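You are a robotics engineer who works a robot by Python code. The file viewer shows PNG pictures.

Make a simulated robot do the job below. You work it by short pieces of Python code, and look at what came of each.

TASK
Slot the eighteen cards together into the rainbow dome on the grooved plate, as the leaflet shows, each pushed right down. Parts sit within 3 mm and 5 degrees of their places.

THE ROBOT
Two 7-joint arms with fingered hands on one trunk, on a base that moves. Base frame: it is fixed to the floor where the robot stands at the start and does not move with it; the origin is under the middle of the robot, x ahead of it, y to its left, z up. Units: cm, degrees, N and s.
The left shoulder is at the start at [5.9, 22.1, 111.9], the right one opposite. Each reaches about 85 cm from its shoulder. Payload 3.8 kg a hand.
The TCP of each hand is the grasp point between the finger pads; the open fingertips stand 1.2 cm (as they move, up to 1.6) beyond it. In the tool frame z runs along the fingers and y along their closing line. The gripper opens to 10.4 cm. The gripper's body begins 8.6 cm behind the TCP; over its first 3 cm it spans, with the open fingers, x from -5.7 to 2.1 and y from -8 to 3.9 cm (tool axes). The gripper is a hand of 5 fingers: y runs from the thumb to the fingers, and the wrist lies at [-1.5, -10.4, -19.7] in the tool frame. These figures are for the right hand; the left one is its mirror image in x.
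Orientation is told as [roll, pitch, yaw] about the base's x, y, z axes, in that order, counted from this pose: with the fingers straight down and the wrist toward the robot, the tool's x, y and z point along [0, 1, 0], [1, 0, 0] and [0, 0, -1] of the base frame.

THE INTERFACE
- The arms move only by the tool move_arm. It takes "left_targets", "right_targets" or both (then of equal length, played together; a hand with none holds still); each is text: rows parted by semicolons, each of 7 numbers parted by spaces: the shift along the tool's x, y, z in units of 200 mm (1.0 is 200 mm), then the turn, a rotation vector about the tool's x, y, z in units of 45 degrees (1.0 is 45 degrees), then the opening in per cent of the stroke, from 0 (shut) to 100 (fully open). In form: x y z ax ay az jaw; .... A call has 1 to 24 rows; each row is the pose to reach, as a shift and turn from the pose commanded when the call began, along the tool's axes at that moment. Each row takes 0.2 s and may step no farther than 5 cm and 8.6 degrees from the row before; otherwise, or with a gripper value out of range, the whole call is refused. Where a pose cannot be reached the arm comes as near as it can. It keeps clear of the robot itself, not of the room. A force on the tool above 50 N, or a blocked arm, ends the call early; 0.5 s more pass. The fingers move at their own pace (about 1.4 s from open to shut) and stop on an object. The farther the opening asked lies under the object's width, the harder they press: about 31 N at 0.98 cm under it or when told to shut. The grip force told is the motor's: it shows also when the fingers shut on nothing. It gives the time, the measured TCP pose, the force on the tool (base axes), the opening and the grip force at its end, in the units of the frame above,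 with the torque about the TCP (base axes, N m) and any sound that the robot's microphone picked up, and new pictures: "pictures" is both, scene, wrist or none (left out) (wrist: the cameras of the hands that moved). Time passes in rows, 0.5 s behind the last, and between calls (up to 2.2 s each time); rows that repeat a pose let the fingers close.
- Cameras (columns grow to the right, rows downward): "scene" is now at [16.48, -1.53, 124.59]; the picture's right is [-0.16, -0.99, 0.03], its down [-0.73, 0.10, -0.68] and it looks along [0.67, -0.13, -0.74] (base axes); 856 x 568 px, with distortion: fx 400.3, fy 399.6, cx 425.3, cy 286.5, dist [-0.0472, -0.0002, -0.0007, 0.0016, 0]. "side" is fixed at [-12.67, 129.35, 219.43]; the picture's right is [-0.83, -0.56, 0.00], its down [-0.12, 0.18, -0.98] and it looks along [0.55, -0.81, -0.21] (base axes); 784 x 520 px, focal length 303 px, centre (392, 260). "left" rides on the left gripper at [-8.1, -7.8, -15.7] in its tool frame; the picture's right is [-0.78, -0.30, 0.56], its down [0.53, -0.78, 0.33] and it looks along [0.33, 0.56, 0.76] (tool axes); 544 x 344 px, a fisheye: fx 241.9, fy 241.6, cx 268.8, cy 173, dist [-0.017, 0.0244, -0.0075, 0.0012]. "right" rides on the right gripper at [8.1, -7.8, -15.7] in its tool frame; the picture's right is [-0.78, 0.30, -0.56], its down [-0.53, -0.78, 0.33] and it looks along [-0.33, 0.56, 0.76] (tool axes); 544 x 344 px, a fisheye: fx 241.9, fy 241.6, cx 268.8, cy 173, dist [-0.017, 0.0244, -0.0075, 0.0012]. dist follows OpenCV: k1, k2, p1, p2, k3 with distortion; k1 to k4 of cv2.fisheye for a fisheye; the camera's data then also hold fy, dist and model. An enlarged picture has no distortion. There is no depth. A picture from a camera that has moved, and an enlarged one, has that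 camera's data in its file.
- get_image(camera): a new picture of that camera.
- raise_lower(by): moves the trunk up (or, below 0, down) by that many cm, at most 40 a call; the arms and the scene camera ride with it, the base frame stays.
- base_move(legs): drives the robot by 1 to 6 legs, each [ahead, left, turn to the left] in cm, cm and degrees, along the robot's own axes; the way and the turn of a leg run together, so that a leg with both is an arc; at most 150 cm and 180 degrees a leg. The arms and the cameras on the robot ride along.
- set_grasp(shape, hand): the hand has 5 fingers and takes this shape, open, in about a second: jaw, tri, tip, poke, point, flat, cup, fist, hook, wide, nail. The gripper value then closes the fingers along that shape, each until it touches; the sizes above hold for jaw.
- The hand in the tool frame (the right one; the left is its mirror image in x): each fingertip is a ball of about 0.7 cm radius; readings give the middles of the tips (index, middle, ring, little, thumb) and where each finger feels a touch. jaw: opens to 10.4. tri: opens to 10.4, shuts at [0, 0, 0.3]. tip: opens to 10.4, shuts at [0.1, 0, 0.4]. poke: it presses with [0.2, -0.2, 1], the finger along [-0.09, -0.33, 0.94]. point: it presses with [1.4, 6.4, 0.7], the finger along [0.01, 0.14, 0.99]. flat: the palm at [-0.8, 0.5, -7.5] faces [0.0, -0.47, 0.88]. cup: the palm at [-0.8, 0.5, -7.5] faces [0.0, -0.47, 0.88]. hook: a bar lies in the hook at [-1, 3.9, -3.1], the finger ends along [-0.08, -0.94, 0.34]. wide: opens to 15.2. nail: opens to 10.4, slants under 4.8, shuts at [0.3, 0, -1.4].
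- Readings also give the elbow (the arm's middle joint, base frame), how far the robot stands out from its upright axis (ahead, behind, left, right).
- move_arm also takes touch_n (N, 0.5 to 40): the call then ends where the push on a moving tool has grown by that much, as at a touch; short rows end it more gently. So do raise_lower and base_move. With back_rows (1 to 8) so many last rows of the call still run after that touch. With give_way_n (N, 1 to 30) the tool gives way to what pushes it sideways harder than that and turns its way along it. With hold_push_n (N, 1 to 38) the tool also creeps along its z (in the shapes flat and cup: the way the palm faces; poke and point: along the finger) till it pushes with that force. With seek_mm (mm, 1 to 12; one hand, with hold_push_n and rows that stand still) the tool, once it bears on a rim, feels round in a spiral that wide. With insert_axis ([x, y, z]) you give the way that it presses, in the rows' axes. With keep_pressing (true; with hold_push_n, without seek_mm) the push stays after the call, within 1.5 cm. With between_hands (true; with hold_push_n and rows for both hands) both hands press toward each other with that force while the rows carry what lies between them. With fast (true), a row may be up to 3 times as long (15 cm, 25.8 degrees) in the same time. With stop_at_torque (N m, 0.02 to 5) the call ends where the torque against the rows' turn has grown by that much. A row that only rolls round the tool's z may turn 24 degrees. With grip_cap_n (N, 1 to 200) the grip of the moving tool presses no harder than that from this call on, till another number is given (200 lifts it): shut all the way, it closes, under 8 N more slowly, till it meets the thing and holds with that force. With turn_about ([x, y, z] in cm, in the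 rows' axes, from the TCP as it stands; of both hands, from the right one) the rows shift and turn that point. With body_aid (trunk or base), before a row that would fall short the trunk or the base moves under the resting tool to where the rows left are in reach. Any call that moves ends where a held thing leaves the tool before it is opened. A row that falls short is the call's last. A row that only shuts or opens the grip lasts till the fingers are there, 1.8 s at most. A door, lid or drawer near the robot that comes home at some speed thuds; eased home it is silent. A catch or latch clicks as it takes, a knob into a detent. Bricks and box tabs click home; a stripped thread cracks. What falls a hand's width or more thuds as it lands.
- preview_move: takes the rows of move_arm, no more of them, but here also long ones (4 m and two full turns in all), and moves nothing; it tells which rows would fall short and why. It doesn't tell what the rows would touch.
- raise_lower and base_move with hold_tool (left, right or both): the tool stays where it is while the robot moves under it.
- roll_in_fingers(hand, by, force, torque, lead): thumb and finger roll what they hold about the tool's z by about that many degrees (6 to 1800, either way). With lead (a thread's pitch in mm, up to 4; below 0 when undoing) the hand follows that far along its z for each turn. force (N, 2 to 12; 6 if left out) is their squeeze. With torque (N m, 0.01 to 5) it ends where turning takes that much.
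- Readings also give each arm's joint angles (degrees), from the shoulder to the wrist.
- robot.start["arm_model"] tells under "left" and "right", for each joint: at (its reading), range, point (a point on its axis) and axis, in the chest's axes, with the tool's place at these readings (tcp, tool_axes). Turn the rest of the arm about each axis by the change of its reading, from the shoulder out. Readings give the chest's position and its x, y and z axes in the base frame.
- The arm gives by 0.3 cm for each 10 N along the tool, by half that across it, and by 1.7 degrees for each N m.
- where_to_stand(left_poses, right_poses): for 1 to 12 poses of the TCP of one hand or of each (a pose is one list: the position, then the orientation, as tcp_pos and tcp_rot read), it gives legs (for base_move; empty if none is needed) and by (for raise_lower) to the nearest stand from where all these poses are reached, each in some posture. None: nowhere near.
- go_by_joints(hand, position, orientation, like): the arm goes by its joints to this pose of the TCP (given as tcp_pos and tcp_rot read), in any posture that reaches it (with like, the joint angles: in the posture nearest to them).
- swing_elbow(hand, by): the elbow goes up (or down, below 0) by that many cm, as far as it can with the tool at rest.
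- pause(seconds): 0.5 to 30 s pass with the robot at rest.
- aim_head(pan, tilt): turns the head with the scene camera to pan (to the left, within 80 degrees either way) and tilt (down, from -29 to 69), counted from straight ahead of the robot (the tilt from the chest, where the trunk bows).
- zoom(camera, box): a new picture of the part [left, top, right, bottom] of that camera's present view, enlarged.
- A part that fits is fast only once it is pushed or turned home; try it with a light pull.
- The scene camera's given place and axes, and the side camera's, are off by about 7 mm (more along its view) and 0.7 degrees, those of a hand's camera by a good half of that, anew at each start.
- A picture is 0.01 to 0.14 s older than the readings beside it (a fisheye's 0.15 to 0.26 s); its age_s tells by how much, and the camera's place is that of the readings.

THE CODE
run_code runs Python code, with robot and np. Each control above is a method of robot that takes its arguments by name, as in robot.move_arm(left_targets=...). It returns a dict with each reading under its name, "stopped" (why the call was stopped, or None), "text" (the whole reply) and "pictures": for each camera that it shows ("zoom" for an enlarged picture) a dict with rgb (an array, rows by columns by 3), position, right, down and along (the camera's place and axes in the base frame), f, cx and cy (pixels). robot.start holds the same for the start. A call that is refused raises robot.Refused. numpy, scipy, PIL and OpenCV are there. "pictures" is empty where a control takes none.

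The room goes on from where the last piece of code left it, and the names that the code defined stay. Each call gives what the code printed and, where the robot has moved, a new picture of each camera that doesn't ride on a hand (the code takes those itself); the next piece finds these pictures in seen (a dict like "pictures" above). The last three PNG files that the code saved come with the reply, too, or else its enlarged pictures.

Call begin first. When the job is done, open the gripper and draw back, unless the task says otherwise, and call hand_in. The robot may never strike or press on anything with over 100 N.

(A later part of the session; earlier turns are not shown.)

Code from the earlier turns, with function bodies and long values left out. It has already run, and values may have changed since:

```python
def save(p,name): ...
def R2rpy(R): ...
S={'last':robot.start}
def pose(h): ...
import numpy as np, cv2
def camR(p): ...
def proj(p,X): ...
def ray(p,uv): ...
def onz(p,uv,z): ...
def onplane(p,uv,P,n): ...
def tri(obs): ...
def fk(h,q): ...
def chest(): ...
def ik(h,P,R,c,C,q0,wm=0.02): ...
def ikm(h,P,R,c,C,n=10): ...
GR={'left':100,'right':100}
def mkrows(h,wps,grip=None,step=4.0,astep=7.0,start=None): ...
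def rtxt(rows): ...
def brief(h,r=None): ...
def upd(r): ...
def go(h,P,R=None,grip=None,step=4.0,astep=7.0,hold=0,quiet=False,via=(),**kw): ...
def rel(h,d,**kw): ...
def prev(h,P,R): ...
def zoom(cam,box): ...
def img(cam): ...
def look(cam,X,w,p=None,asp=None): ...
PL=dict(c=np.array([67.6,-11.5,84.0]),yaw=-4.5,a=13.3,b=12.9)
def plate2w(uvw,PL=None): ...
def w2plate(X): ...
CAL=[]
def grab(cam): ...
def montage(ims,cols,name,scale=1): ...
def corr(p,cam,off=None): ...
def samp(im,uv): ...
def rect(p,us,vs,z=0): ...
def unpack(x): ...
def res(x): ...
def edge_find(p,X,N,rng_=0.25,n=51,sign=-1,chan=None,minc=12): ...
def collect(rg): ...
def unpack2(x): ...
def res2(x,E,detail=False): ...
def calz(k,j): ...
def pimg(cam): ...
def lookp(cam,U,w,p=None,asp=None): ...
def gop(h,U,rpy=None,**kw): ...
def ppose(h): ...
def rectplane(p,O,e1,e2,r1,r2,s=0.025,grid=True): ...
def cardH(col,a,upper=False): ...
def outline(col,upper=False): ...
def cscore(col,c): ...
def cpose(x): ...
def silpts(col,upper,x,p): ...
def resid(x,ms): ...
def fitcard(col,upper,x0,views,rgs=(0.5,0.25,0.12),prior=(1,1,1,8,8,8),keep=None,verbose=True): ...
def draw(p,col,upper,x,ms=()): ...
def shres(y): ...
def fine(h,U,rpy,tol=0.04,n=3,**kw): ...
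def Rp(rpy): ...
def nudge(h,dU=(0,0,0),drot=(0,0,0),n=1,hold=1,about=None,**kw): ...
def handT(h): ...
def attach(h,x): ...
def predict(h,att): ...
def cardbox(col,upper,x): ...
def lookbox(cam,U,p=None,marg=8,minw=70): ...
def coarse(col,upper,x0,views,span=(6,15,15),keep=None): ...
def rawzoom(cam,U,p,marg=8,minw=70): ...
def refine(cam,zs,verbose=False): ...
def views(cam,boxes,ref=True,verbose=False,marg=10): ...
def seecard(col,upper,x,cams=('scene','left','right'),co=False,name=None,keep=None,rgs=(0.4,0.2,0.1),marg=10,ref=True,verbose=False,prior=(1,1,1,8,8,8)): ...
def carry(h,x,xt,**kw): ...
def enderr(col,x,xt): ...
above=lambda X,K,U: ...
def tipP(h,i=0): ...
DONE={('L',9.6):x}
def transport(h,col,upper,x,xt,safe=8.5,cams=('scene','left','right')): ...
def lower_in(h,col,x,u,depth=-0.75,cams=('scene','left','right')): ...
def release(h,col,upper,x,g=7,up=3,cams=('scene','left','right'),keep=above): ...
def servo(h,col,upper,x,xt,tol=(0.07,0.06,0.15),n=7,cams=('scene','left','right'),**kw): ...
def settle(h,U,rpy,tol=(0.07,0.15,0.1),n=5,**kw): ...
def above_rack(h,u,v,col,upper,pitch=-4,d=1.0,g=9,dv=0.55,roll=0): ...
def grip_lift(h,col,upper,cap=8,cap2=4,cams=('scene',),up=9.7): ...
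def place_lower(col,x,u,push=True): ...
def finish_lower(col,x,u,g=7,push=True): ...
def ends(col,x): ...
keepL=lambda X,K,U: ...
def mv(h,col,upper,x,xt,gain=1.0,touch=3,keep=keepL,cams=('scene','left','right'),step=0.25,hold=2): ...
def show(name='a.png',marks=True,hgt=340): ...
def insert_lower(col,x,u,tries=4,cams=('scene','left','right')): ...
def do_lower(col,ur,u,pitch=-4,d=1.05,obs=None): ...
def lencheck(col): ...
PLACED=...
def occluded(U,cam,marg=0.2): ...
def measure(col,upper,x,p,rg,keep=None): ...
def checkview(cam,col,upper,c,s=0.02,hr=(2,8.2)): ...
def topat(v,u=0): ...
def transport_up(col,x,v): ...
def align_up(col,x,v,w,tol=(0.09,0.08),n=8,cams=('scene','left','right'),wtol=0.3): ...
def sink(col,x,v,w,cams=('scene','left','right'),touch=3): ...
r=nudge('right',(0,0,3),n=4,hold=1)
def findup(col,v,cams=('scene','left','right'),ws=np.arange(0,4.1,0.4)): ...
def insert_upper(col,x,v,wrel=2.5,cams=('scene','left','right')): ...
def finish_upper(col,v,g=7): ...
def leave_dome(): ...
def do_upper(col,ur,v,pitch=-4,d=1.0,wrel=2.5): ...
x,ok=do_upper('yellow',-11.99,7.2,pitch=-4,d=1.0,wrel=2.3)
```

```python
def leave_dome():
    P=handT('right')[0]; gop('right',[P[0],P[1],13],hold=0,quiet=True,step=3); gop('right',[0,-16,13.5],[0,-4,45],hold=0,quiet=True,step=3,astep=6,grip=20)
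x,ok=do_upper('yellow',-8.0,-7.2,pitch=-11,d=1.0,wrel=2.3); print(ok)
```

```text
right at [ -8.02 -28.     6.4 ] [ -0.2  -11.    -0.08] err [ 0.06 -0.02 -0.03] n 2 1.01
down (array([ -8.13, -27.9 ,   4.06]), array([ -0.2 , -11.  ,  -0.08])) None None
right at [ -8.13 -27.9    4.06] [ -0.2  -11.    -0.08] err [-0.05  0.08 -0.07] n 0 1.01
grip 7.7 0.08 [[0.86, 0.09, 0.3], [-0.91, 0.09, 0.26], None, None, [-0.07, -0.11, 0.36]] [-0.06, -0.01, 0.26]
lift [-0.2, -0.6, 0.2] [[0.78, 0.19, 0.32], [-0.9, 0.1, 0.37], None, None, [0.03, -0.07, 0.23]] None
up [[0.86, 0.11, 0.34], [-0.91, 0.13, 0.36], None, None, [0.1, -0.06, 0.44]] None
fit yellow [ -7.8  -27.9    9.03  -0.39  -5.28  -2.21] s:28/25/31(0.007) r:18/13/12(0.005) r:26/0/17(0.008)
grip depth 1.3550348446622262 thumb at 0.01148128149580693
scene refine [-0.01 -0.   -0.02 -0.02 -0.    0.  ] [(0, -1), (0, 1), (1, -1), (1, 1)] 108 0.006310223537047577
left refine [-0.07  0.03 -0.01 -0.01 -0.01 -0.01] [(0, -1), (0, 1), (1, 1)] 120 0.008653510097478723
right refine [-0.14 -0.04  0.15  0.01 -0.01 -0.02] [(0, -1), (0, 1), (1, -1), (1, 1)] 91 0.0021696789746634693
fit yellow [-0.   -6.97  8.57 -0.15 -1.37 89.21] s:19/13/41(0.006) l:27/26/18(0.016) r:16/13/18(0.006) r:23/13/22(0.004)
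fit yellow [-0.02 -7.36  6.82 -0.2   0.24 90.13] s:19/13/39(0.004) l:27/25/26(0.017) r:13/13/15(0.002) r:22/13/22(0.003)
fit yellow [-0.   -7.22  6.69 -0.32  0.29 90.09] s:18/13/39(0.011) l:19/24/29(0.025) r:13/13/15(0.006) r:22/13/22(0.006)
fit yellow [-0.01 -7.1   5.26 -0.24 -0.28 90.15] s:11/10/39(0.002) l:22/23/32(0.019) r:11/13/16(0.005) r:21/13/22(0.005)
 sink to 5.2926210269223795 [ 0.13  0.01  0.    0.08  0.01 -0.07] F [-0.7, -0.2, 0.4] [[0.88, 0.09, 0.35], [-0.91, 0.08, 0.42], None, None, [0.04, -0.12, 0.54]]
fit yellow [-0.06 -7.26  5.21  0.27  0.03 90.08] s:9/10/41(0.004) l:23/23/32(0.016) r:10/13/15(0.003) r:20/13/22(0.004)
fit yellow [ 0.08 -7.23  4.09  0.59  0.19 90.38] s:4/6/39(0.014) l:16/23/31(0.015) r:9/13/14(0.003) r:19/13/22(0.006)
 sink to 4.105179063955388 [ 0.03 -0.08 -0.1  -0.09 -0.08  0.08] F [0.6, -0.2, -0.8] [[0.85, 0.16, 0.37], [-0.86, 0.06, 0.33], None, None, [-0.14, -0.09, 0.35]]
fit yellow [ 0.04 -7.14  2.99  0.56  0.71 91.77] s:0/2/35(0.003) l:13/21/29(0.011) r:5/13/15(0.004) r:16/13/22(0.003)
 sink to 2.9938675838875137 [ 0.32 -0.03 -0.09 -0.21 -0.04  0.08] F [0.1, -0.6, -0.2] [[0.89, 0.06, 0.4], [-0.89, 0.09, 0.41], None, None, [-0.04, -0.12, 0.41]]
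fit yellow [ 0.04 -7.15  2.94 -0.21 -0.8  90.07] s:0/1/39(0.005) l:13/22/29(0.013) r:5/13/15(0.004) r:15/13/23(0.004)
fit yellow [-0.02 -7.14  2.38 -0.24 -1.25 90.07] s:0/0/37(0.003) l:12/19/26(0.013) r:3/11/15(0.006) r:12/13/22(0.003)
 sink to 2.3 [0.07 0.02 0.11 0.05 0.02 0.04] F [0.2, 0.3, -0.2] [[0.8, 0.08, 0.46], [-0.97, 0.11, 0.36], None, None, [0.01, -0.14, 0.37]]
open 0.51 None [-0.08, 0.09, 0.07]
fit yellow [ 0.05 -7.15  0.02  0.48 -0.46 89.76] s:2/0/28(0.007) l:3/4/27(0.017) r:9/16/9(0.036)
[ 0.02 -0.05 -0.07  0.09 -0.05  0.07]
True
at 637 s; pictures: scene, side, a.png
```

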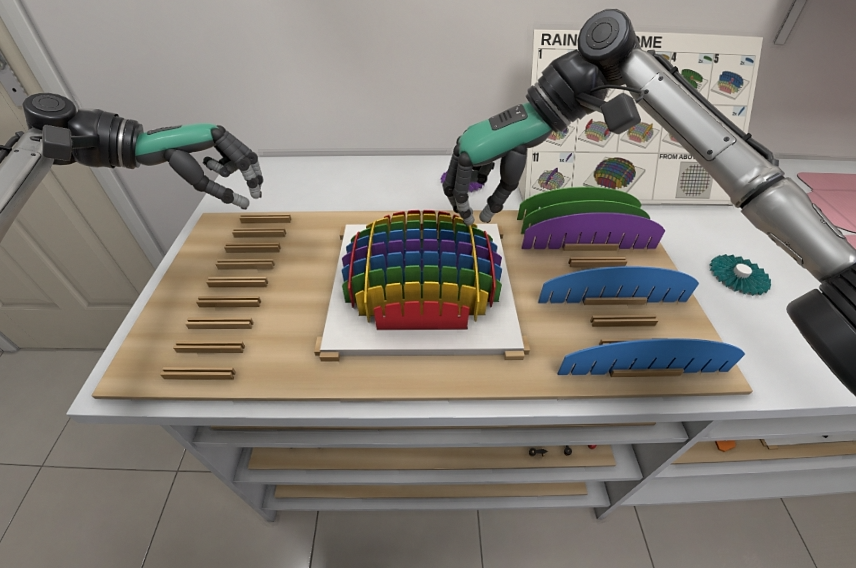

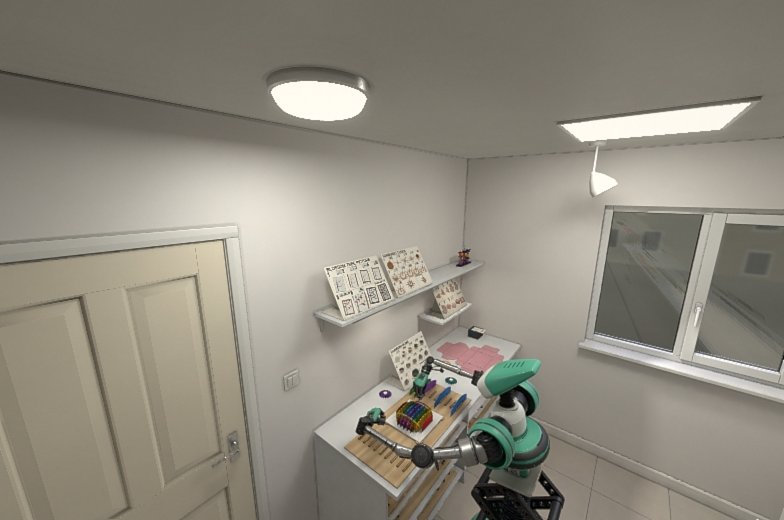

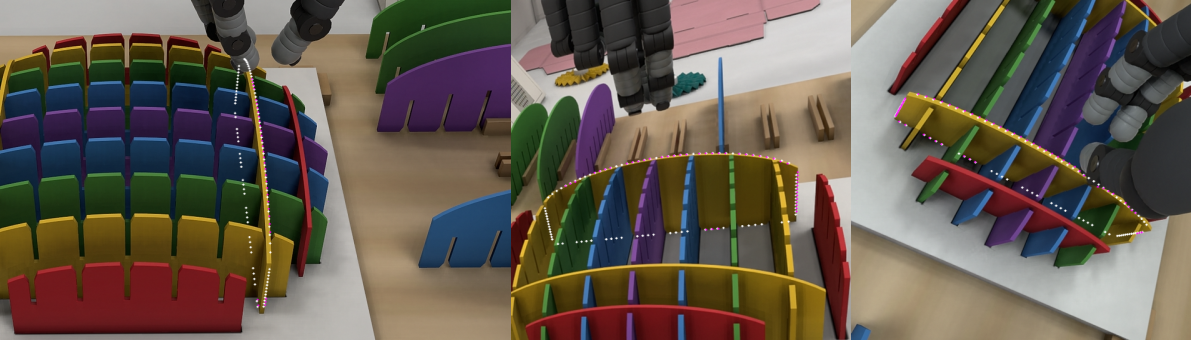

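```python
p=corr(CAL[21]['full'],'scene'); print('leaflet foot',w2plate(onz(p,[(524,241),(732,240)],PL['c'][2]-2.4)))
x,ok=do_upper('green',12.0,4.8,pitch=-5,d=0.95,wrel=2.2); print(ok)
```

```text
leaflet foot [[ 23.19 -20.33  -2.4 ]
 [ 23.41 -63.29  -2.4 ]]
right at [ 11.91 -27.96   7.07] [-0.1  -4.6   0.12] err [-0.05  0.02  0.05] n 1 0.97
down (array([ 11.89, -28.  ,   4.57]), array([-0.1 , -4.5 ,  0.12])) None None
right at [ 11.96 -27.88   4.79] [-0.1  -5.    0.12] err [0.01 0.1  0.02] n 3 0.97
grip 7.7 0.04 [[0.82, 0.03, 0.3], [-0.77, 0.15, 0.31], None, None, [-0.02, -0.07, 0.27]] [0.26, -0.06, 0.0]
lift [0.5, 0.6, -0.5] [[0.91, 0.13, 0.3], [-0.93, 0.12, 0.24], None, None, [0.0, -0.11, 0.37]] None
up [[0.92, 0.25, 0.22], [-0.76, 0.08, 0.43], None, None, [0.02, -0.16, 0.27]] None
fit green [ 12.21 -28.06   8.82   1.76  -0.84  -4.25] s:31/20/44(0.007) r:15/10/23(0.010) r:11/0/28(0.012)
grip depth 0.9105606806001996 thumb at 0.09288367824344139
scene refine [-0.   -0.01 -0.02 -0.02 -0.01  0.  ] [(0, -1), (0, 1), (1, -1), (1, 1)] 110 0.0059223444909566325
left refine [-0.06  0.03 -0.01 -0.01 -0.01  0.01] [(0, -1), (0, 1), (1, 1)] 120 0.007939725470034631
right refine [-0.01  0.01  0.01  0.   -0.01 -0.  ] [(0, -1), (0, 1)] 24 0.00273470859642444
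fit green [-0.2   4.97  9.14 -0.61 -1.78 88.4 ] s:12/1/26(0.060) l:18/10/24(0.009) l:21/10/23(0.013) r:14/10/11(0.032) r:24/10/27(0.009)
fit green [-0.17  4.6   7.21  1.29  0.68 91.67] s:22/9/47(0.034) l:16/10/17(0.009) l:21/10/22(0.007) r:15/10/18(0.012) r:24/10/27(0.006)
fit green [-0.01  4.84  7.25  0.1   0.03 90.26] s:21/9/45(0.011) l:17/10/16(0.008) l:21/10/22(0.009) r:16/10/19(0.010) r:24/10/27(0.007)
fit green [ 0.36  4.75  5.85 -2.88  0.86 89.09] s:12/15/42(0.006) l:29/20/39(0.014) r:16/10/19(0.012) r:19/10/28(0.007)
 sink to 5.852821626389494 [-0.22 -0.35  0.53  0.11 -0.38 -0.55] F [0.9, 0.2, 0.3] [[0.96, 0.29, 0.36], [-0.74, -0.02, 0.37], None, None, [0.0, -0.16, 0.27]]
fit green [-0.08  4.78  6.16  0.76  0.26 89.02] s:14/12/46(0.016) l:30/20/16(0.015) r:15/0/18(0.019) r:23/10/28(0.011)
fit green [ 0.04  4.81  6.11 -0.14  0.6  90.15] s:14/13/43(0.005) l:30/20/37(0.017) r:15/10/18(0.006) r:23/10/28(0.005)
fit green [-0.03  5.01  5.01 -0.21 -0.98 89.06] s:5/14/43(0.006) l:17/20/34(0.021) r:11/10/19(0.011) r:13/10/27(0.005)
 sink to 5.01068864311703 [ 0.03  0.03  0.04  0.39  0.03 -0.04] F [0.2, -0.4, 0.2] [[0.9, 0.27, 0.45], [-0.78, -0.01, 0.42], None, None, [-0.02, -0.16, 0.35]]
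fit green [ 0.04  4.81  5.07 -0.02 -0.41 89.92] s:2/14/43(0.009) l:22/20/29(0.016) r:11/10/19(0.005) r:19/10/26(0.006)
fit green [ 0.2   4.77  3.96 -1.09 -1.03 89.95] s:3/16/47(0.012) l:9/20/35(0.012) r:8/10/17(0.027) r:17/10/26(0.007)
 sink to 3.966390914426437 [-0.04 -0.2   0.2  -0.02 -0.2  -0.21] F [-0.6, 0.0, 0.7] [[0.93, 0.23, 0.4], [-0.94, 0.0, 0.31], None, None, [-0.07, -0.12, 0.28]]
fit green [ 0.03  4.76  3.91  0.17  0.08 90.26] s:4/14/46(0.007) l:8/20/36(0.014) r:6/10/17(0.024) r:16/10/27(0.007)
fit green [-0.02  4.68  2.86 -0.05  2.19 91.35] s:1/16/46(0.031) l:3/20/37(0.007) r:2/8/19(0.006) r:7/10/20(0.019)
 sink to 2.8057468159908665 [ 0.13  0.02  0.06 -0.37  0.02  0.04] F [0.2, -0.3, 0.5] [[0.94, 0.23, 0.43], [-0.93, -0.01, 0.26], None, None, [-0.15, -0.24, 0.34]]
fit green [ 0.05  4.88  2.83  0.35 -1.59 91.51] s:1/17/41(0.009) l:2/20/38(0.008) r:1/8/19(0.013) r:8/10/27(0.009)
fit green [-0.03  4.81  2.94  0.38  0.32 91.87] s:1/17/42(0.010) l:3/20/37(0.012) r:2/0/19(0.020) r:9/10/26(0.012)
fit green [-0.08  4.82  2.75  0.03 -1.21 90.43] s:1/16/41(0.003) l:1/20/36(0.005) r:1/7/18(0.015) r:8/10/27(0.002)
fit green [-0.1   4.76  2.32  0.53  0.03 90.12] s:1/14/42(0.006) l:1/20/36(0.010) r:0/5/21(0.007) r:5/10/28(0.005)
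 sink to 2.2 [-0.02  0.11  0.02 -0.06  0.1   0.22] F [0.7, -0.2, 0.8] [[0.81, 0.08, 0.47], [-0.88, 0.0, 0.38], None, None, [-0.12, -0.19, 0.35]]
open 0.66 None [-0.26, 0.0, 0.17]
fit green [-0.01  4.77  0.06 -0.22  0.1  90.03] s:0/10/30(0.003) l:0/20/41(0.005) r:0/0/4(0.111)
[-0.02  0.01  0.08 -0.04  0.01 -0.  ]
True
at 685 s; pictures: scene, side, a.png
```

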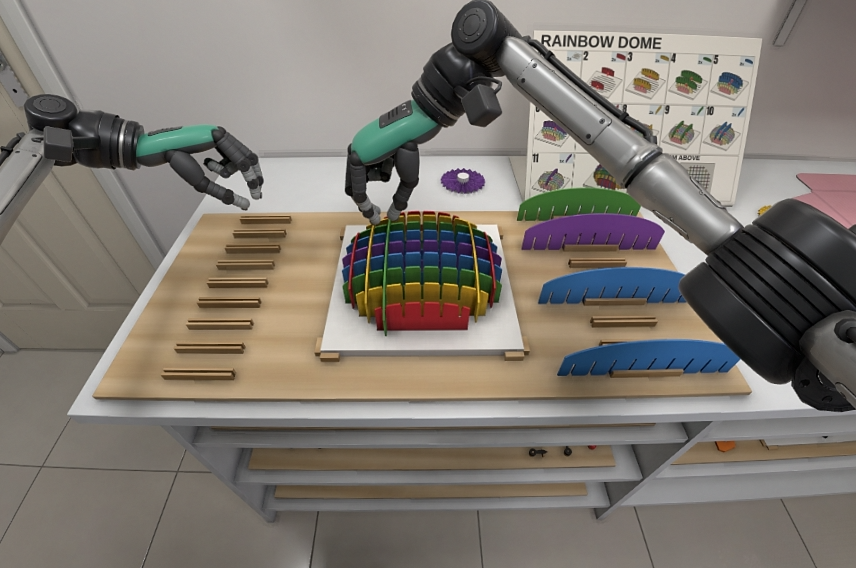

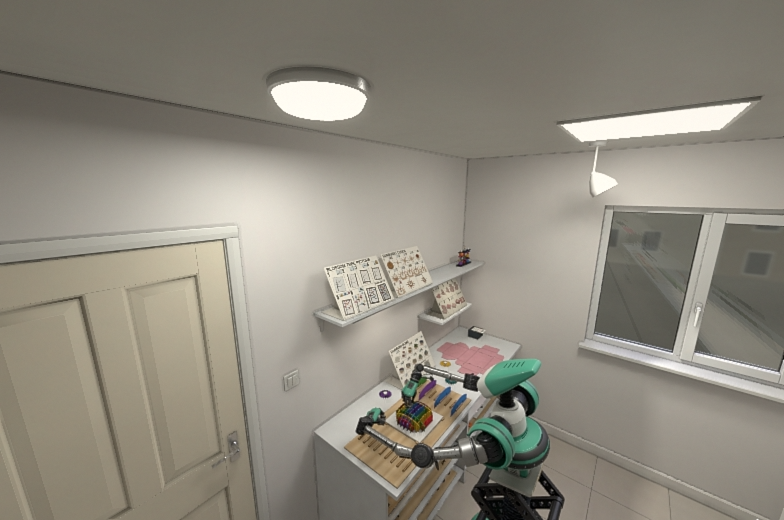

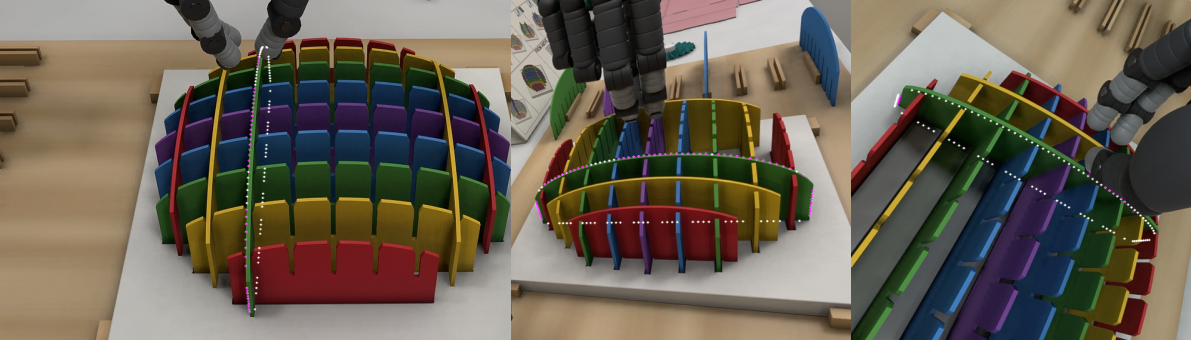

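```python
x,ok=do_upper('green',16.0,-4.8,pitch=-5,d=1.0,wrel=2.2); print(ok)
```

```text
right at [ 15.98 -27.9    6.89] [ 0.   -5.1  -0.08] err [ 0.03  0.08 -0.13] n 0 1.04
down (array([ 15.7 , -27.99,   4.68]), array([-0.  , -5.1 , -0.18])) None None
right at [ 15.89 -28.07   4.6 ] [ 0.1  -5.2  -0.18] err [-0.06 -0.09 -0.12] n 1 1.04
grip 8.2 0.02 [[0.91, 0.21, 0.34], [-0.9, 0.21, 0.42], None, None, [-0.02, -0.12, 0.33]] [-0.11, -0.02, 0.18]
lift [-0.6, 0.1, 0.0] [[0.93, 0.21, 0.36], [-0.92, 0.11, 0.38], None, None, [-0.03, -0.09, 0.35]] None
up [[0.96, 0.24, 0.4], [-0.91, 0.09, 0.43], None, None, [0.03, -0.13, 0.43]] None
fit green [ 16.38 -28.19   8.93  -0.8   -2.56  -2.79] s:32/20/45(0.006) r:21/10/22(0.003) r:29/10/26(0.004)
grip depth 1.3073006455686995 thumb at -0.033567506734640096
scene refine [-0.01 -0.   -0.02 -0.02 -0.01 -0.02] [(0, -1), (0, 1), (1, -1), (1, 1)] 110 0.0072299489522142935
left refine [-0.07  0.03 -0.02 -0.01 -0.01 -0.01] [(0, -1), (0, 1), (1, 1)] 116 0.007721146597875261
right refine [-0.01  0.04  0.02  0.09 -0.03 -0.02] [(0, -1), (0, 1), (1, -1), (1, 1)] 84 0.003335834156776407
fit green [-0.25 -4.63  8.86  1.   -0.14 90.81] s:20/3/47(0.007) l:34/20/38(0.014) r:18/10/21(0.004) r:26/10/23(0.005)
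fit green [ 0.03 -4.76  7.29  0.06 -0.   90.15] s:20/14/46(0.006) l:30/20/42(0.017) r:15/10/19(0.004) r:23/10/23(0.002)
fit green [ 0.03 -4.74  5.88  0.05 -0.05 90.19] s:10/18/43(0.010) l:29/20/42(0.013) r:16/10/19(0.005) r:21/10/25(0.008)
 sink to 5.887110497165146 [ 0.09 -0.03 -0.01  0.02 -0.03  0.01] F [0.8, -0.3, 0.9] [[0.83, 0.24, 0.33], [-0.98, 0.06, 0.47], None, None, [0.0, -0.09, 0.46]]
fit green [-0.08 -4.8   4.63  0.04  0.02 90.18] s:3/19/43(0.004) l:20/20/42(0.011) r:10/10/20(0.006) r:18/10/25(0.007)
 sink to 4.7845918527462725 [ 0.04  0.08 -0.16 -0.03  0.08 -0.15] F [-0.7, -0.6, 0.1] [[0.77, 0.25, 0.35], [-0.87, 0.17, 0.34], None, None, [0.02, -0.12, 0.36]]
fit green [ 0.01 -4.82  3.56  0.07 -0.12 90.29] s:0/8/41(0.033) l:9/19/42(0.015) r:4/10/19(0.008) r:16/10/26(0.005)
 sink to 3.5268254230070712 [ 0.03 -0.    0.02 -0.08 -0.01  0.04] F [0.1, 0.6, -0.9] [[0.78, 0.24, 0.26], [-0.82, 0.04, 0.37], None, None, [0.01, -0.05, 0.39]]
fit green [-0.08 -4.83  2.4   0.77  0.31 90.4 ] s:1/14/41(0.003) l:13/14/39(0.020) r:1/7/20(0.009) r:13/10/27(0.005)
 sink to 2.2 [ 0.05  0.08  0.05 -0.1   0.08  0.34] F [0.2, 0.4, 0.2] [[0.85, 0.25, 0.34], [-0.84, 0.09, 0.44], None, None, [0.0, -0.16, 0.47]]
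open 0.88 None [-0.09, -0.19, 0.05]
fit green [ 0.   -4.8   0.02  0.3  -0.05 90.07] s:0/10/19(0.003) l:0/4/21(0.011) r:0/10/26(0.004)
[ 0.02 -0.   -0.06 -0.01 -0.    0.06]
True
at 719 s; pictures: scene, side, a.png
```

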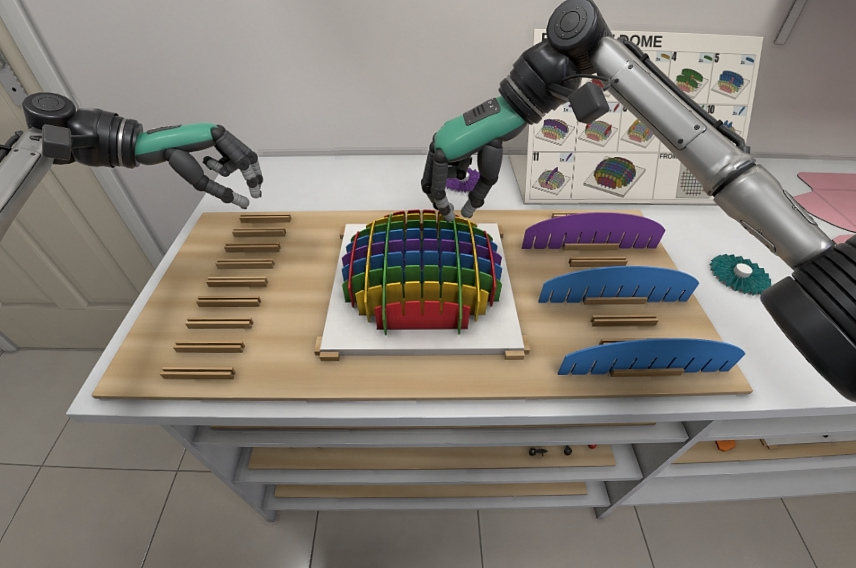

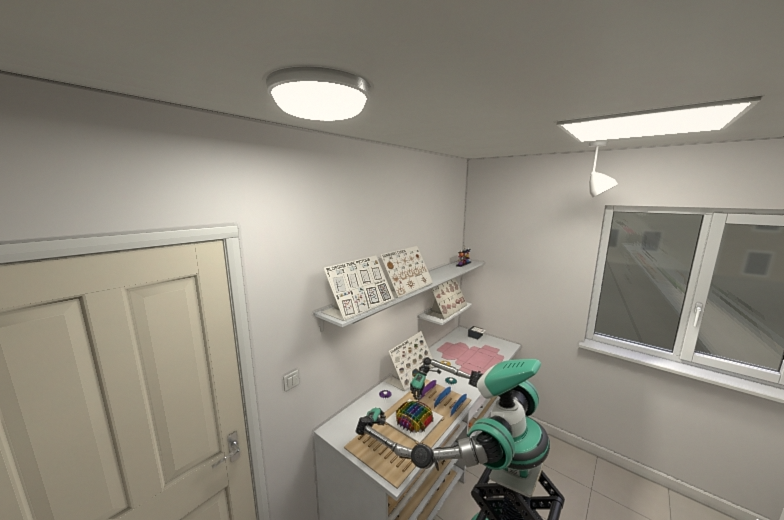

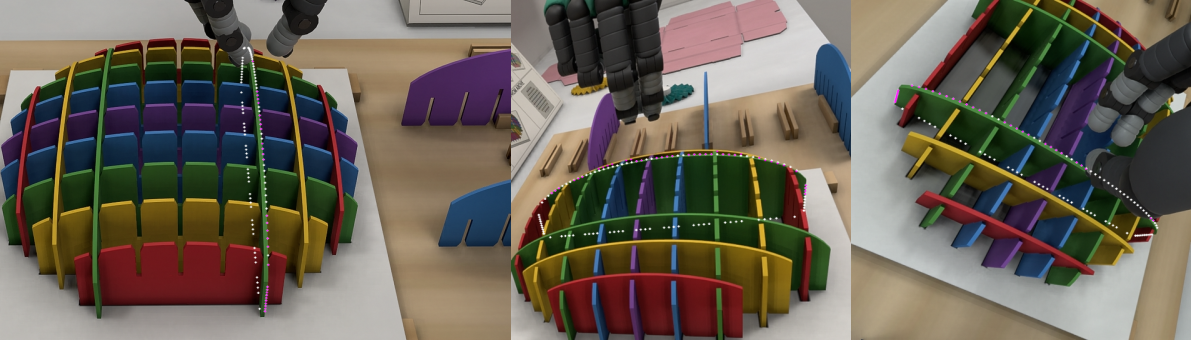

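```python
upd(robot.aim_head(pan=15,tilt=35)); print(w2plate(pimg('scene')['position']))
x,ok=do_upper('blue',-3.98,-2.4,pitch=-4,d=1.0,wrel=2.2); print(ok)
```

```text
[[-42.62   2.53  42.06]]
right at [ -3.97 -27.99   7.05] [ 0.1  -3.9   0.02] err [ 0.05 -0.01 -0.28] n 0 1.0
down (array([ -3.94, -28.  ,   5.02]), array([ 0.1 , -3.9 ,  0.02])) None None
right at [ -4.06 -27.82   5.05] [ 0.1  -3.9   0.02] err [-0.04  0.16  0.02] n 1 1.0
grip 7.9 0.0 [[0.78, 0.12, 0.31], [-0.92, 0.1, 0.31], None, None, [-0.02, -0.2, 0.33]] [0.03, -0.03, -0.04]
lift [-0.7, 0.1, -0.9] [[0.72, 0.01, 0.4], [-0.88, 0.1, 0.32], None, None, [-0.01, -0.23, 0.39]] None
up [[0.82, 0.02, 0.41], [-0.98, 0.06, 0.26], None, None, [0.01, -0.22, 0.29]] None
fit blue [ -4.39 -27.77   9.07   1.01  -0.71   3.81] s:31/13/26(0.002) r:22/7/14(0.003) r:30/0/28(0.007)
grip depth 1.1625774344626354 thumb at 0.10658366295809074
scene refine [-0.01  0.03 -0.05 -0.01 -0.01  0.01] [(0, -1), (0, 1), (1, -1), (1, 1)] 108 0.00794397521353929
left refine [-0.05  0.01 -0.01 -0.   -0.02  0.01] [(0, -1), (0, 1), (1, 1)] 116 0.007970011414392353
right refine [-0.07  0.01 -0.05 -0.01 -0.    0.01] [(0, -1), (0, 1), (1, -1), (1, 1)] 53 0.002409345663421547
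fit blue [-0.27 -2.31  8.79  0.08  0.37 89.85] s:22/18/47(0.009) l:36/14/24(0.017) r:18/13/18(0.007) r:23/13/26(0.009)
fit blue [ 0.13 -2.43  7.61  0.13  0.31 89.77] s:20/18/44(0.004) l:26/22/45(0.017) r:16/13/17(0.003) r:21/13/25(0.005)
fit blue [ 0.03 -2.37  7.68 -0.27 -0.25 90.31] s:20/16/46(0.012) l:22/21/36(0.027) r:17/13/17(0.006) r:22/13/25(0.012)
fit blue [-0.07 -2.42  6.2  -0.37 -0.51 89.55] s:10/21/44(0.007) l:25/26/45(0.013) r:15/13/17(0.003) r:20/13/25(0.006)
 sink to 6.280540794847639 [-0.11  0.07 -0.01  0.06  0.07 -0.15] F [-0.1, -0.1, -0.5] [[0.92, 0.03, 0.36], [-0.92, 0.12, 0.4], None, None, [-0.05, -0.27, 0.29]]
fit blue [ 0.07 -2.37  4.93 -0.26 -0.09 90.09] s:7/21/44(0.009) l:28/26/42(0.017) r:10/13/16(0.004) r:18/13/24(0.008)
 sink to 5.098058136672073 [ 0.04 -0.07 -0.12  0.01 -0.07 -0.22] F [-0.5, -0.6, -0.3] [[0.85, 0.01, 0.41], [-1.0, 0.11, 0.28], None, None, [-0.05, -0.23, 0.42]]
fit blue [-0.05 -2.16  3.96 -0.31 -1.26 89.9 ] s:1/6/41(0.026) l:19/26/44(0.013) r:2/0/15(0.049) r:13/13/23(0.010)
 sink to 3.830782111996687 [0.22 0.05 0.19 0.26 0.05 0.07] F [-0.3, -0.4, -0.7] [[0.83, -0.02, 0.33], [-1.04, 0.12, 0.48], None, None, [0.0, -0.14, 0.38]]
fit blue [-0.02 -2.37  3.87  0.38  0.11 89.87] s:0/10/27(0.054) l:19/26/44(0.020) r:2/13/16(0.012) r:13/13/24(0.005)
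fit blue [-0.02 -2.43  2.87  0.45  0.14 89.65] s:2/21/43(0.003) l:11/23/43(0.017) r:1/11/15(0.005) r:12/13/23(0.003)
 sink to 2.771411234322317 [-0.1   0.02  0.01  0.04  0.02  0.19] F [-0.1, -0.6, -0.1] [[0.81, -0.05, 0.42], [-0.94, 0.1, 0.42], None, None, [0.06, -0.18, 0.28]]
fit blue [ 0.01 -2.4   2.21  0.69 -0.04 89.65] s:2/18/44(0.012) l:5/20/34(0.028) r:0/0/15(0.017) r:11/13/23(0.015)
 sink to 2.2 [-0.06 -0.01 -0.12  0.07 -0.01  0.15] F [0.6, -0.2, -0.3] [[0.82, -0.06, 0.4], [-0.85, 0.01, 0.42], None, None, [0.05, -0.25, 0.27]]
open 0.6 None [-0.22, 0.09, -0.06]
fit blue [ 0.01 -2.42  0.05 -0.13 -0.07 90.04] s:0/13/28(0.005) l:0/13/35(0.008) r:0/13/23(0.007)
[-0.01 -0.01  0.05 -0.02 -0.01  0.01]
True
at 758 s; pictures: scene, side, a.png
```

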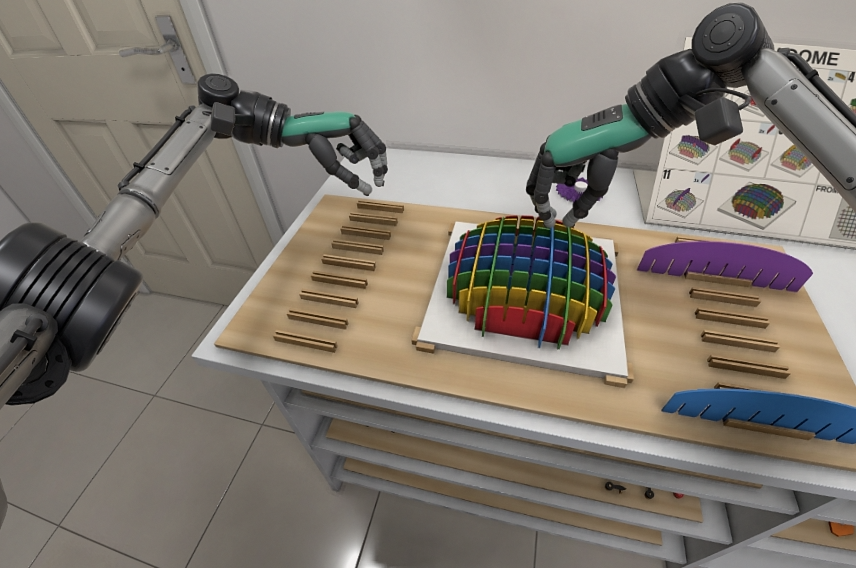

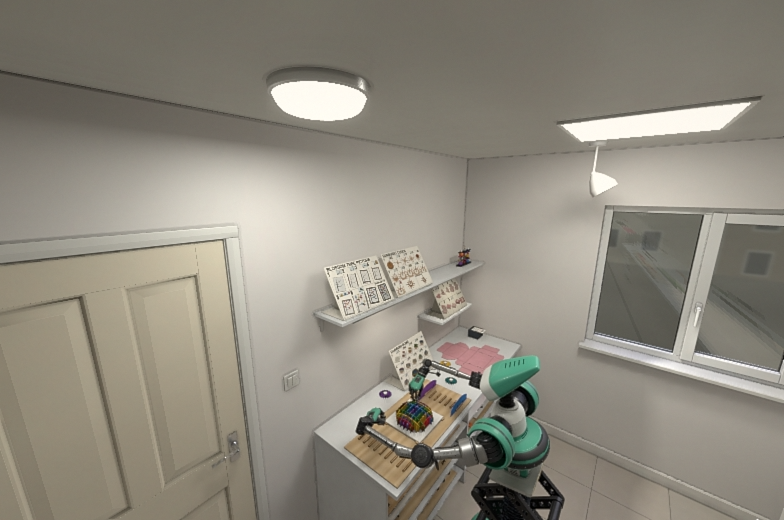

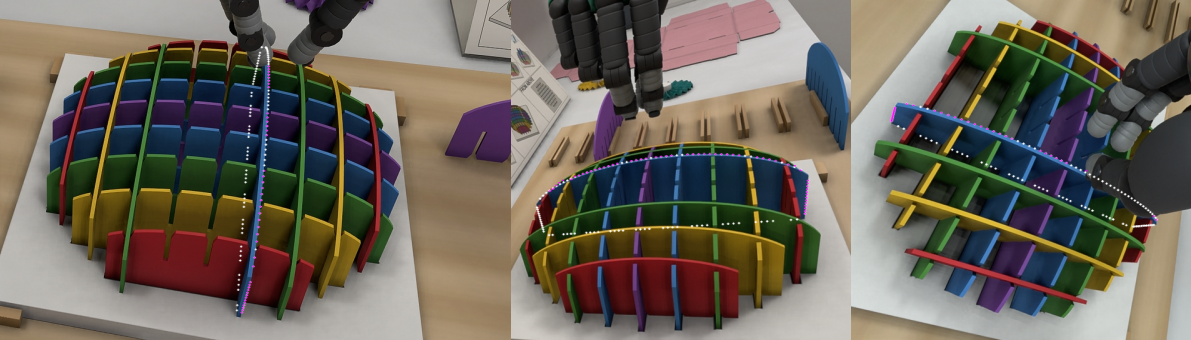

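```python
leave_dome(); upd(robot.aim_head(pan=-15,tilt=35)); print(w2plate(pimg('scene')['position']))
wps=[(plate2w([-16.07,-28,13])[0],Rp([0,-3,0])),(plate2w([-16.07,-28,5])[0],None),(plate2w([-16.07,-28,15.3])[0],None)]
print(robot.preview_move(right_targets=rtxt(mkrows('right',wps,step=4,astep=8)))['text'])
save(pimg('right'),'a.png')
```

```text
[[-42.62  -2.71  42.24]]
every row is in reach
right fingertips at the last pose, as now bent (base frame): [[50.6, -38.2, 97.5], [50.5, -40.0, 97.5], [47.7, -41.4, 103.4], [47.4, -42.5, 104.0], [47.1, -38.8, 97.5]]
at 762 s; pictures: scene, side, a.png
```

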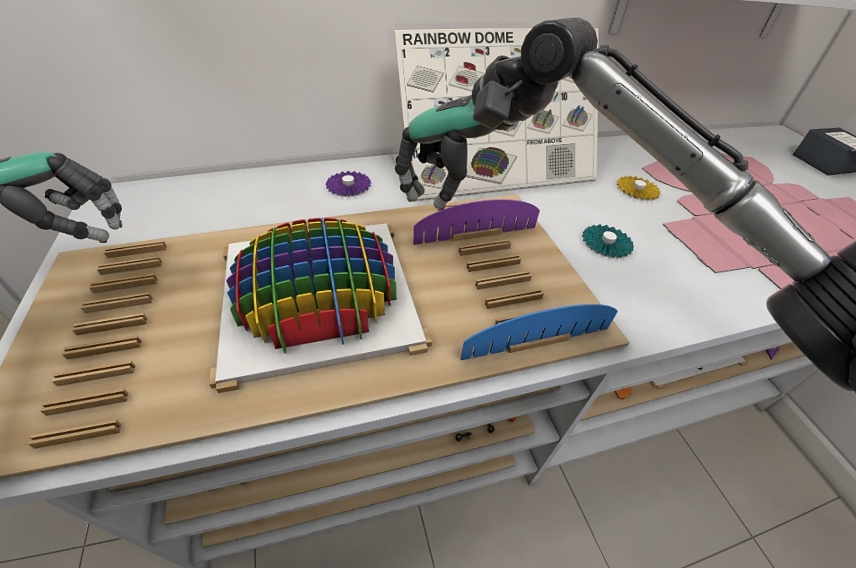

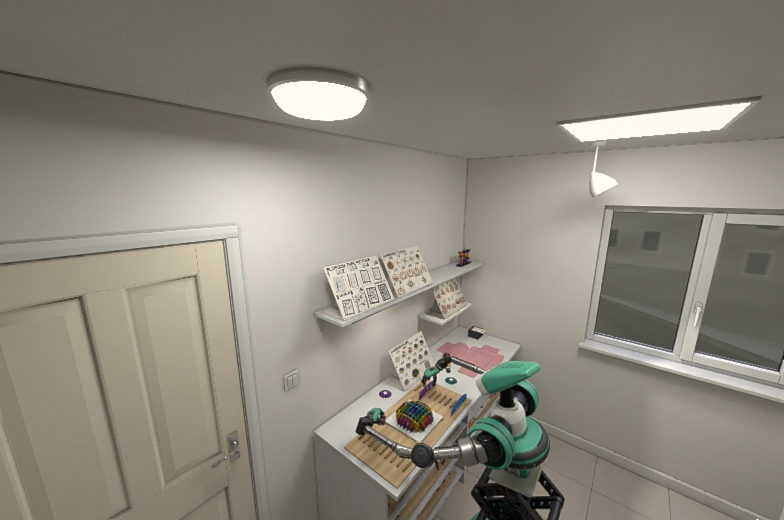

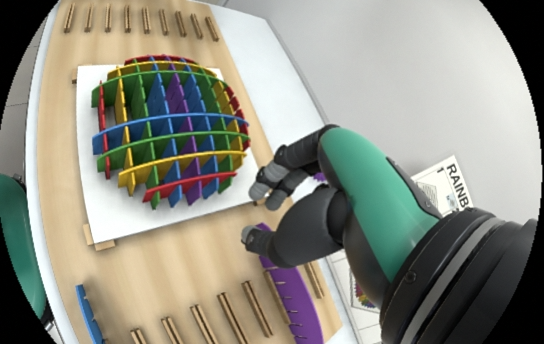

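```python
x,ok=do_upper('blue',-16.02,2.4,pitch=-3,d=1.0,wrel=2.2); print(ok)
```

```text
right at [-16.01 -27.8    7.32] [-0.2  -3.1  -0.38] err [ 0.05  0.18 -0.01] n 0 0.94
down (array([-16.04, -27.79,   4.84]), array([-0.2 , -3.1 , -0.38])) None None
right at [-16.07 -27.94   5.12] [-0.2  -3.1  -0.38] err [-0.02  0.04  0.09] n 1 0.94
grip 7.8 0.01 [[0.86, 0.2, 0.38], [-0.75, 0.18, 0.3], None, None, [0.0, -0.05, 0.34]] [-0.02, 0.13, 0.14]
lift [-0.5, 0.4, -1.0] [[0.85, 0.15, 0.39], [-0.78, 0.17, 0.28], None, None, [-0.01, -0.02, 0.29]] None
up [[0.94, 0.19, 0.32], [-0.86, 0.11, 0.35], None, None, [0.05, -0.13, 0.26]] None
fit blue [-15.81 -28.05   8.64   0.37   0.42  -1.36] s:36/26/37(0.008) r:22/13/24(0.008) r:30/0/27(0.008)
grip depth 0.8942825065362499 thumb at 0.03592042160014311
scene refine [ 0.01 -0.    0.   -0.    0.    0.02] [(0, -1), (0, 1), (1, -1), (1, 1)] 108 0.008166708775573461
left refine [-0.07  0.02 -0.02 -0.01 -0.01  0.  ] [(0, -1), (0, 1), (1, 1)] 116 0.008480212396141162
right refine [ 0.14  0.11  0.   -0.    0.01 -0.01] [(0, -1), (1, 1)] 28 0.00277285553796054
fit blue [-0.49  2.24  8.79  0.28 -0.04 90.24] s:21/15/47(0.007) l:10/13/25(0.021) l:9/13/25(0.012) r:18/13/22(0.004) r:25/13/28(0.006)
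fit blue [-0.13  2.35  7.67  0.23 -0.04 90.36] s:20/16/47(0.018) l:14/26/45(0.015) r:16/13/21(0.016) r:24/13/27(0.013)
fit blue [ 0.08  2.3   7.72 -0.17 -0.01 89.8 ] s:20/16/46(0.007) l:14/26/45(0.013) r:17/13/21(0.014) r:22/13/27(0.007)
fit blue [ 0.05  2.43  7.56 -0.23  0.1  89.78] s:22/16/47(0.009) l:15/26/46(0.014) r:17/13/14(0.029) r:22/13/28(0.014)
fit blue [ 0.07  2.42  6.09 -0.06  0.39 89.84] s:10/17/45(0.018) l:15/26/46(0.018) r:14/13/20(0.015) r:20/13/27(0.016)
 sink to 6.160621120266859 [-0.01 -0.07 -0.06  0.05 -0.07 -0.08] F [-0.4, 0.6, -0.3] [[0.85, 0.19, 0.45], [-0.81, 0.07, 0.42], None, None, [0.09, -0.08, 0.32]]
fit blue [-0.03  2.54  4.97 -0.17  0.3  89.81] s:6/18/35(0.053) l:8/26/46(0.015) r:8/13/17(0.009) r:17/13/28(0.008)
 sink to 4.993544733009713 [ 0.11  0.03  0.01  0.18  0.03 -0.06] F [0.2, 0.3, 0.5] [[0.92, 0.26, 0.4], [-0.79, 0.11, 0.41], None, None, [0.14, -0.14, 0.28]]
fit blue [-0.04  2.38  4.98  0.37  0.12 90.33] s:7/19/43(0.013) l:8/26/45(0.012) r:8/13/21(0.012) r:17/13/28(0.011)
fit blue [-0.01  2.39  3.95  0.64 -0.17 90.22] s:4/20/43(0.018) l:2/26/40(0.018) r:2/0/17(0.036) r:13/13/25(0.019)
 sink to 3.8800619780849313 [ 0.03  0.01 -0.05 -0.05  0.01  0.2 ] F [0.0, -0.1, -0.2] [[0.87, 0.14, 0.42], [-0.81, 0.22, 0.43], None, None, [0.1, -0.1, 0.29]]
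fit blue [-0.04  2.36  2.85  0.51  0.34 90.22] s:2/21/46(0.009) l:1/26/37(0.018) r:1/10/17(0.034) r:8/13/29(0.006)
 sink to 2.85364031216316 [ 0.    0.04 -0.1  -0.08  0.04  0.1 ] F [-0.2, 0.1, -0.8] [[0.89, 0.14, 0.34], [-0.81, 0.15, 0.44], None, None, [0.11, -0.12, 0.33]]
fit blue [ 0.    2.38  2.13  0.88 -0.04 90.16] s:2/18/45(0.004) l:0/23/33(0.019) r:0/0/20(0.005) r:5/13/27(0.005)
 sink to 2.2 [ 0.01  0.   -0.24 -0.05 -0.    0.1 ] F [0.0, -1.0, 0.0] [[0.86, 0.14, 0.37], [-0.79, 0.08, 0.42], None, None, [0.07, -0.09, 0.31]]
open 0.5 None [0.07, -0.1, 0.01]
fit blue [ 0.01  2.36  0.05 -0.33  0.12 89.99] s:0/13/30(0.003) l:0/8/17(0.007) r:0/13/29(0.005)
[-0.05 -0.01  0.09 -0.04 -0.01 -0.04]
True
at 798 s; pictures: scene, side, a.png
```

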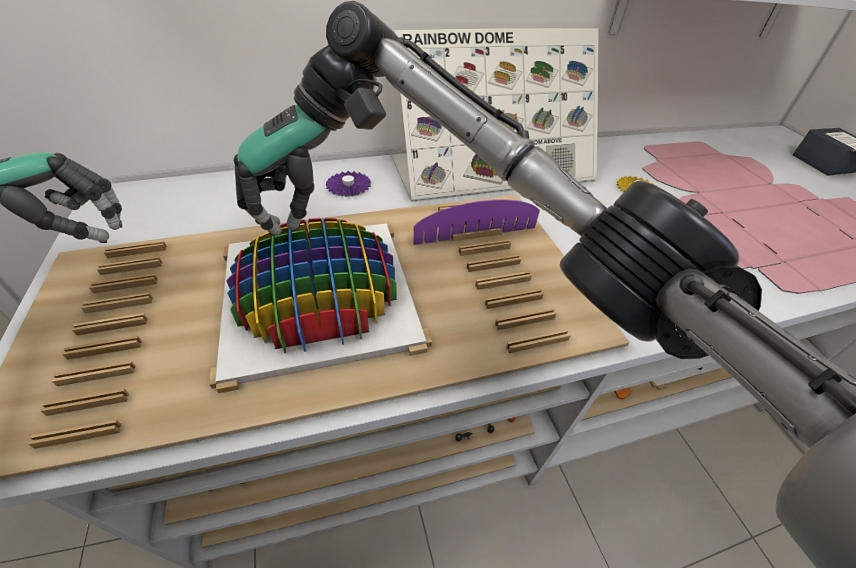

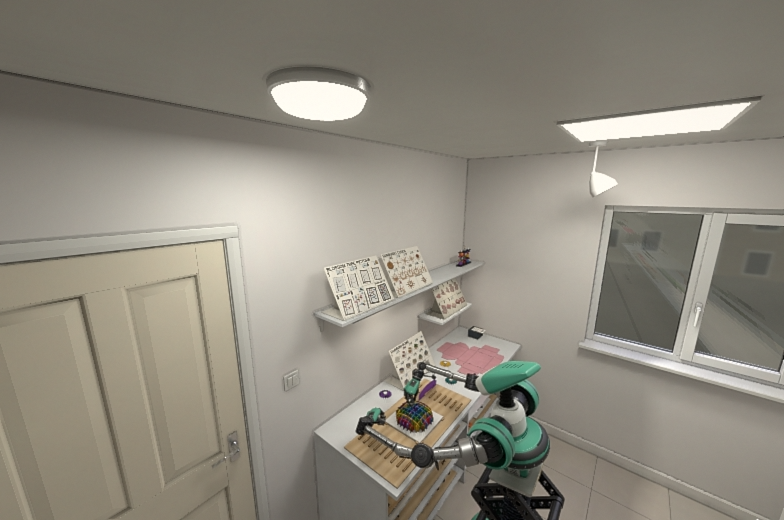

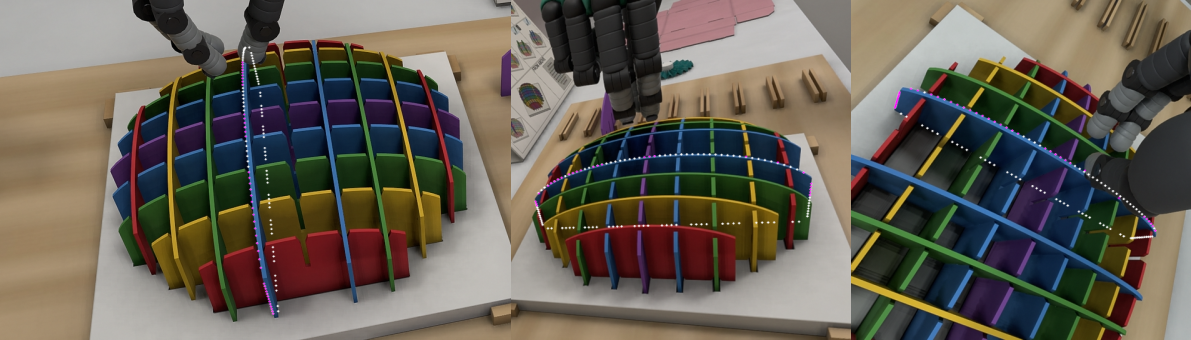

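```python
leave_dome(); upd(robot.aim_head(pan=-22,tilt=35)); print(w2plate(pimg('scene')['position']))
x,ok=do_upper('purple',8.0,0.0,pitch=-4,d=1.0,wrel=2.2); print(ok)
```

```text
[[-42.98  -3.87  42.3 ]]
right at [  8.   -27.97   7.57] [ 0.1  -4.1   0.32] err [0.05 0.01 0.14] n 1 0.97
down (array([  7.94, -27.91,   5.06]), array([ 0.1 , -4.1 ,  0.32])) None None
right at [  7.94 -27.91   5.06] [ 0.1  -4.1   0.32] err [-0.02  0.07 -0.07] n 0 0.97
grip 7.8 0.0 [[0.88, 0.06, 0.39], [-0.92, 0.12, 0.32], None, None, [0.02, -0.21, 0.31]] [0.01, -0.09, -0.17]
lift [-1.1, 0.5, 0.3] [[0.87, 0.06, 0.4], [-0.9, 0.08, 0.3], None, None, [0.06, -0.15, 0.28]] None
up [[0.84, -0.01, 0.48], [-0.95, 0.06, 0.24], None, None, [0.03, -0.22, 0.31]] None
fit purple [  7.76 -28.17   8.76  -0.57   0.65   2.7 ] s:37/22/44(0.006) r:23/13/23(0.005) r:30/13/31(0.008)
grip depth 0.986416593261179 thumb at 0.06892730757758428
scene refine [ 0.   -0.01  0.01  0.   -0.    0.01] [(0, -1), (0, 1), (1, -1), (1, 1)] 107 0.006336189183723917
left refine [-0.07  0.01 -0.01 -0.02 -0.01 -0.  ] [(0, -1), (0, 1), (1, 1)] 116 0.008781575026761246
right refine [-0.   -0.   -0.    0.02 -0.01 -0.02] [(0, -1), (1, 1)] 27 0.0035756187888207336
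fit purple [-0.11 -0.08  9.19  0.14  0.24 90.12] s:25/20/50(0.015) l:33/26/35(0.023) r:19/0/21(0.024) r:26/13/30(0.016)
fit purple [ 0.02 -0.18  7.6   0.17  0.28 90.09] s:22/21/49(0.018) l:31/26/44(0.016) r:19/13/22(0.018) r:25/13/29(0.012)
fit purple [ 0.04  0.    7.72 -0.13 -0.03 90.06] s:27/22/49(0.004) l:34/26/45(0.013) r:19/13/19(0.007) r:26/13/28(0.006)
fit purple [ 0.14  0.03  6.38  0.09  0.52 90.13] s:19/24/49(0.024) l:32/26/45(0.023) r:19/13/20(0.017) r:26/13/29(0.014)
 sink to 6.317962093975378 [ 0.05 -0.14  0.04  0.   -0.14  0.08] F [-0.1, 0.2, 0.0] [[0.82, 0.04, 0.31], [-0.95, 0.14, 0.28], None, None, [-0.04, -0.22, 0.28]]
fit purple [ 0.1   0.    6.3  -0.17  0.27 90.02] s:14/24/49(0.003) l:28/26/47(0.013) r:18/13/21(0.007) r:24/13/29(0.005)
fit purple [-0.04 -0.02  5.16  0.07 -0.8  90.04] s:8/26/49(0.011) l:10/26/46(0.010) r:8/0/18(0.044) r:15/13/28(0.026)
 sink to 5.1976099298788565 [-0.01  0.04 -0.05 -0.03  0.04 -0.03] F [0.5, -0.2, 0.0] [[0.86, 0.0, 0.36], [-0.88, 0.07, 0.25], None, None, [0.04, -0.14, 0.3]]
fit purple [-0.05  0.09  4.11 -0.31 -0.08 90.14] s:4/24/48(0.011) l:2/26/43(0.008) r:2/0/16(0.056) r:13/13/29(0.008)
 sink to 4.058186882294143 [ 0.12  0.05  0.12  0.06  0.05 -0.01] F [0.5, -0.4, -0.1] [[0.81, -0.02, 0.38], [-0.9, 0.09, 0.31], None, None, [0.02, -0.24, 0.3]]
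fit purple [ 0.02 -0.02  3.01 -0.02  0.07 90.09] s:3/22/48(0.013) l:0/26/46(0.009) r:0/12/20(0.008) r:9/13/29(0.009)
 sink to 3.012433234437616 [-0.   -0.02  0.   -0.04 -0.02 -0.01] F [-0.1, -0.1, 0.0] [[0.88, 0.02, 0.38], [-0.84, 0.12, 0.26], None, None, [-0.02, -0.26, 0.28]]
fit purple [-0.06 -0.02  2.17 -0.57  0.38 89.98] s:3/19/48(0.018) l:0/20/47(0.013) r:0/8/21(0.012) r:4/13/29(0.013)
 sink to 2.2 [-0.02  0.06  0.09 -0.02  0.05 -0.14] F [0.3, -0.3, 0.0] [[0.79, -0.04, 0.36], [-0.9, 0.11, 0.29], None, None, [0.04, -0.18, 0.28]]
open 0.73 None [-0.12, 0.03, -0.05]
fit purple [ 0.07 -0.08  0.48 -0.11 -0.03 89.78] s:3/13/36(0.011) l:0/3/0(0.064) r:4/13/32(0.009)
[-0.12 -0.07  0.48 -0.03 -0.07  0.44]
False
at 836 s; pictures: scene, side, a.png
```

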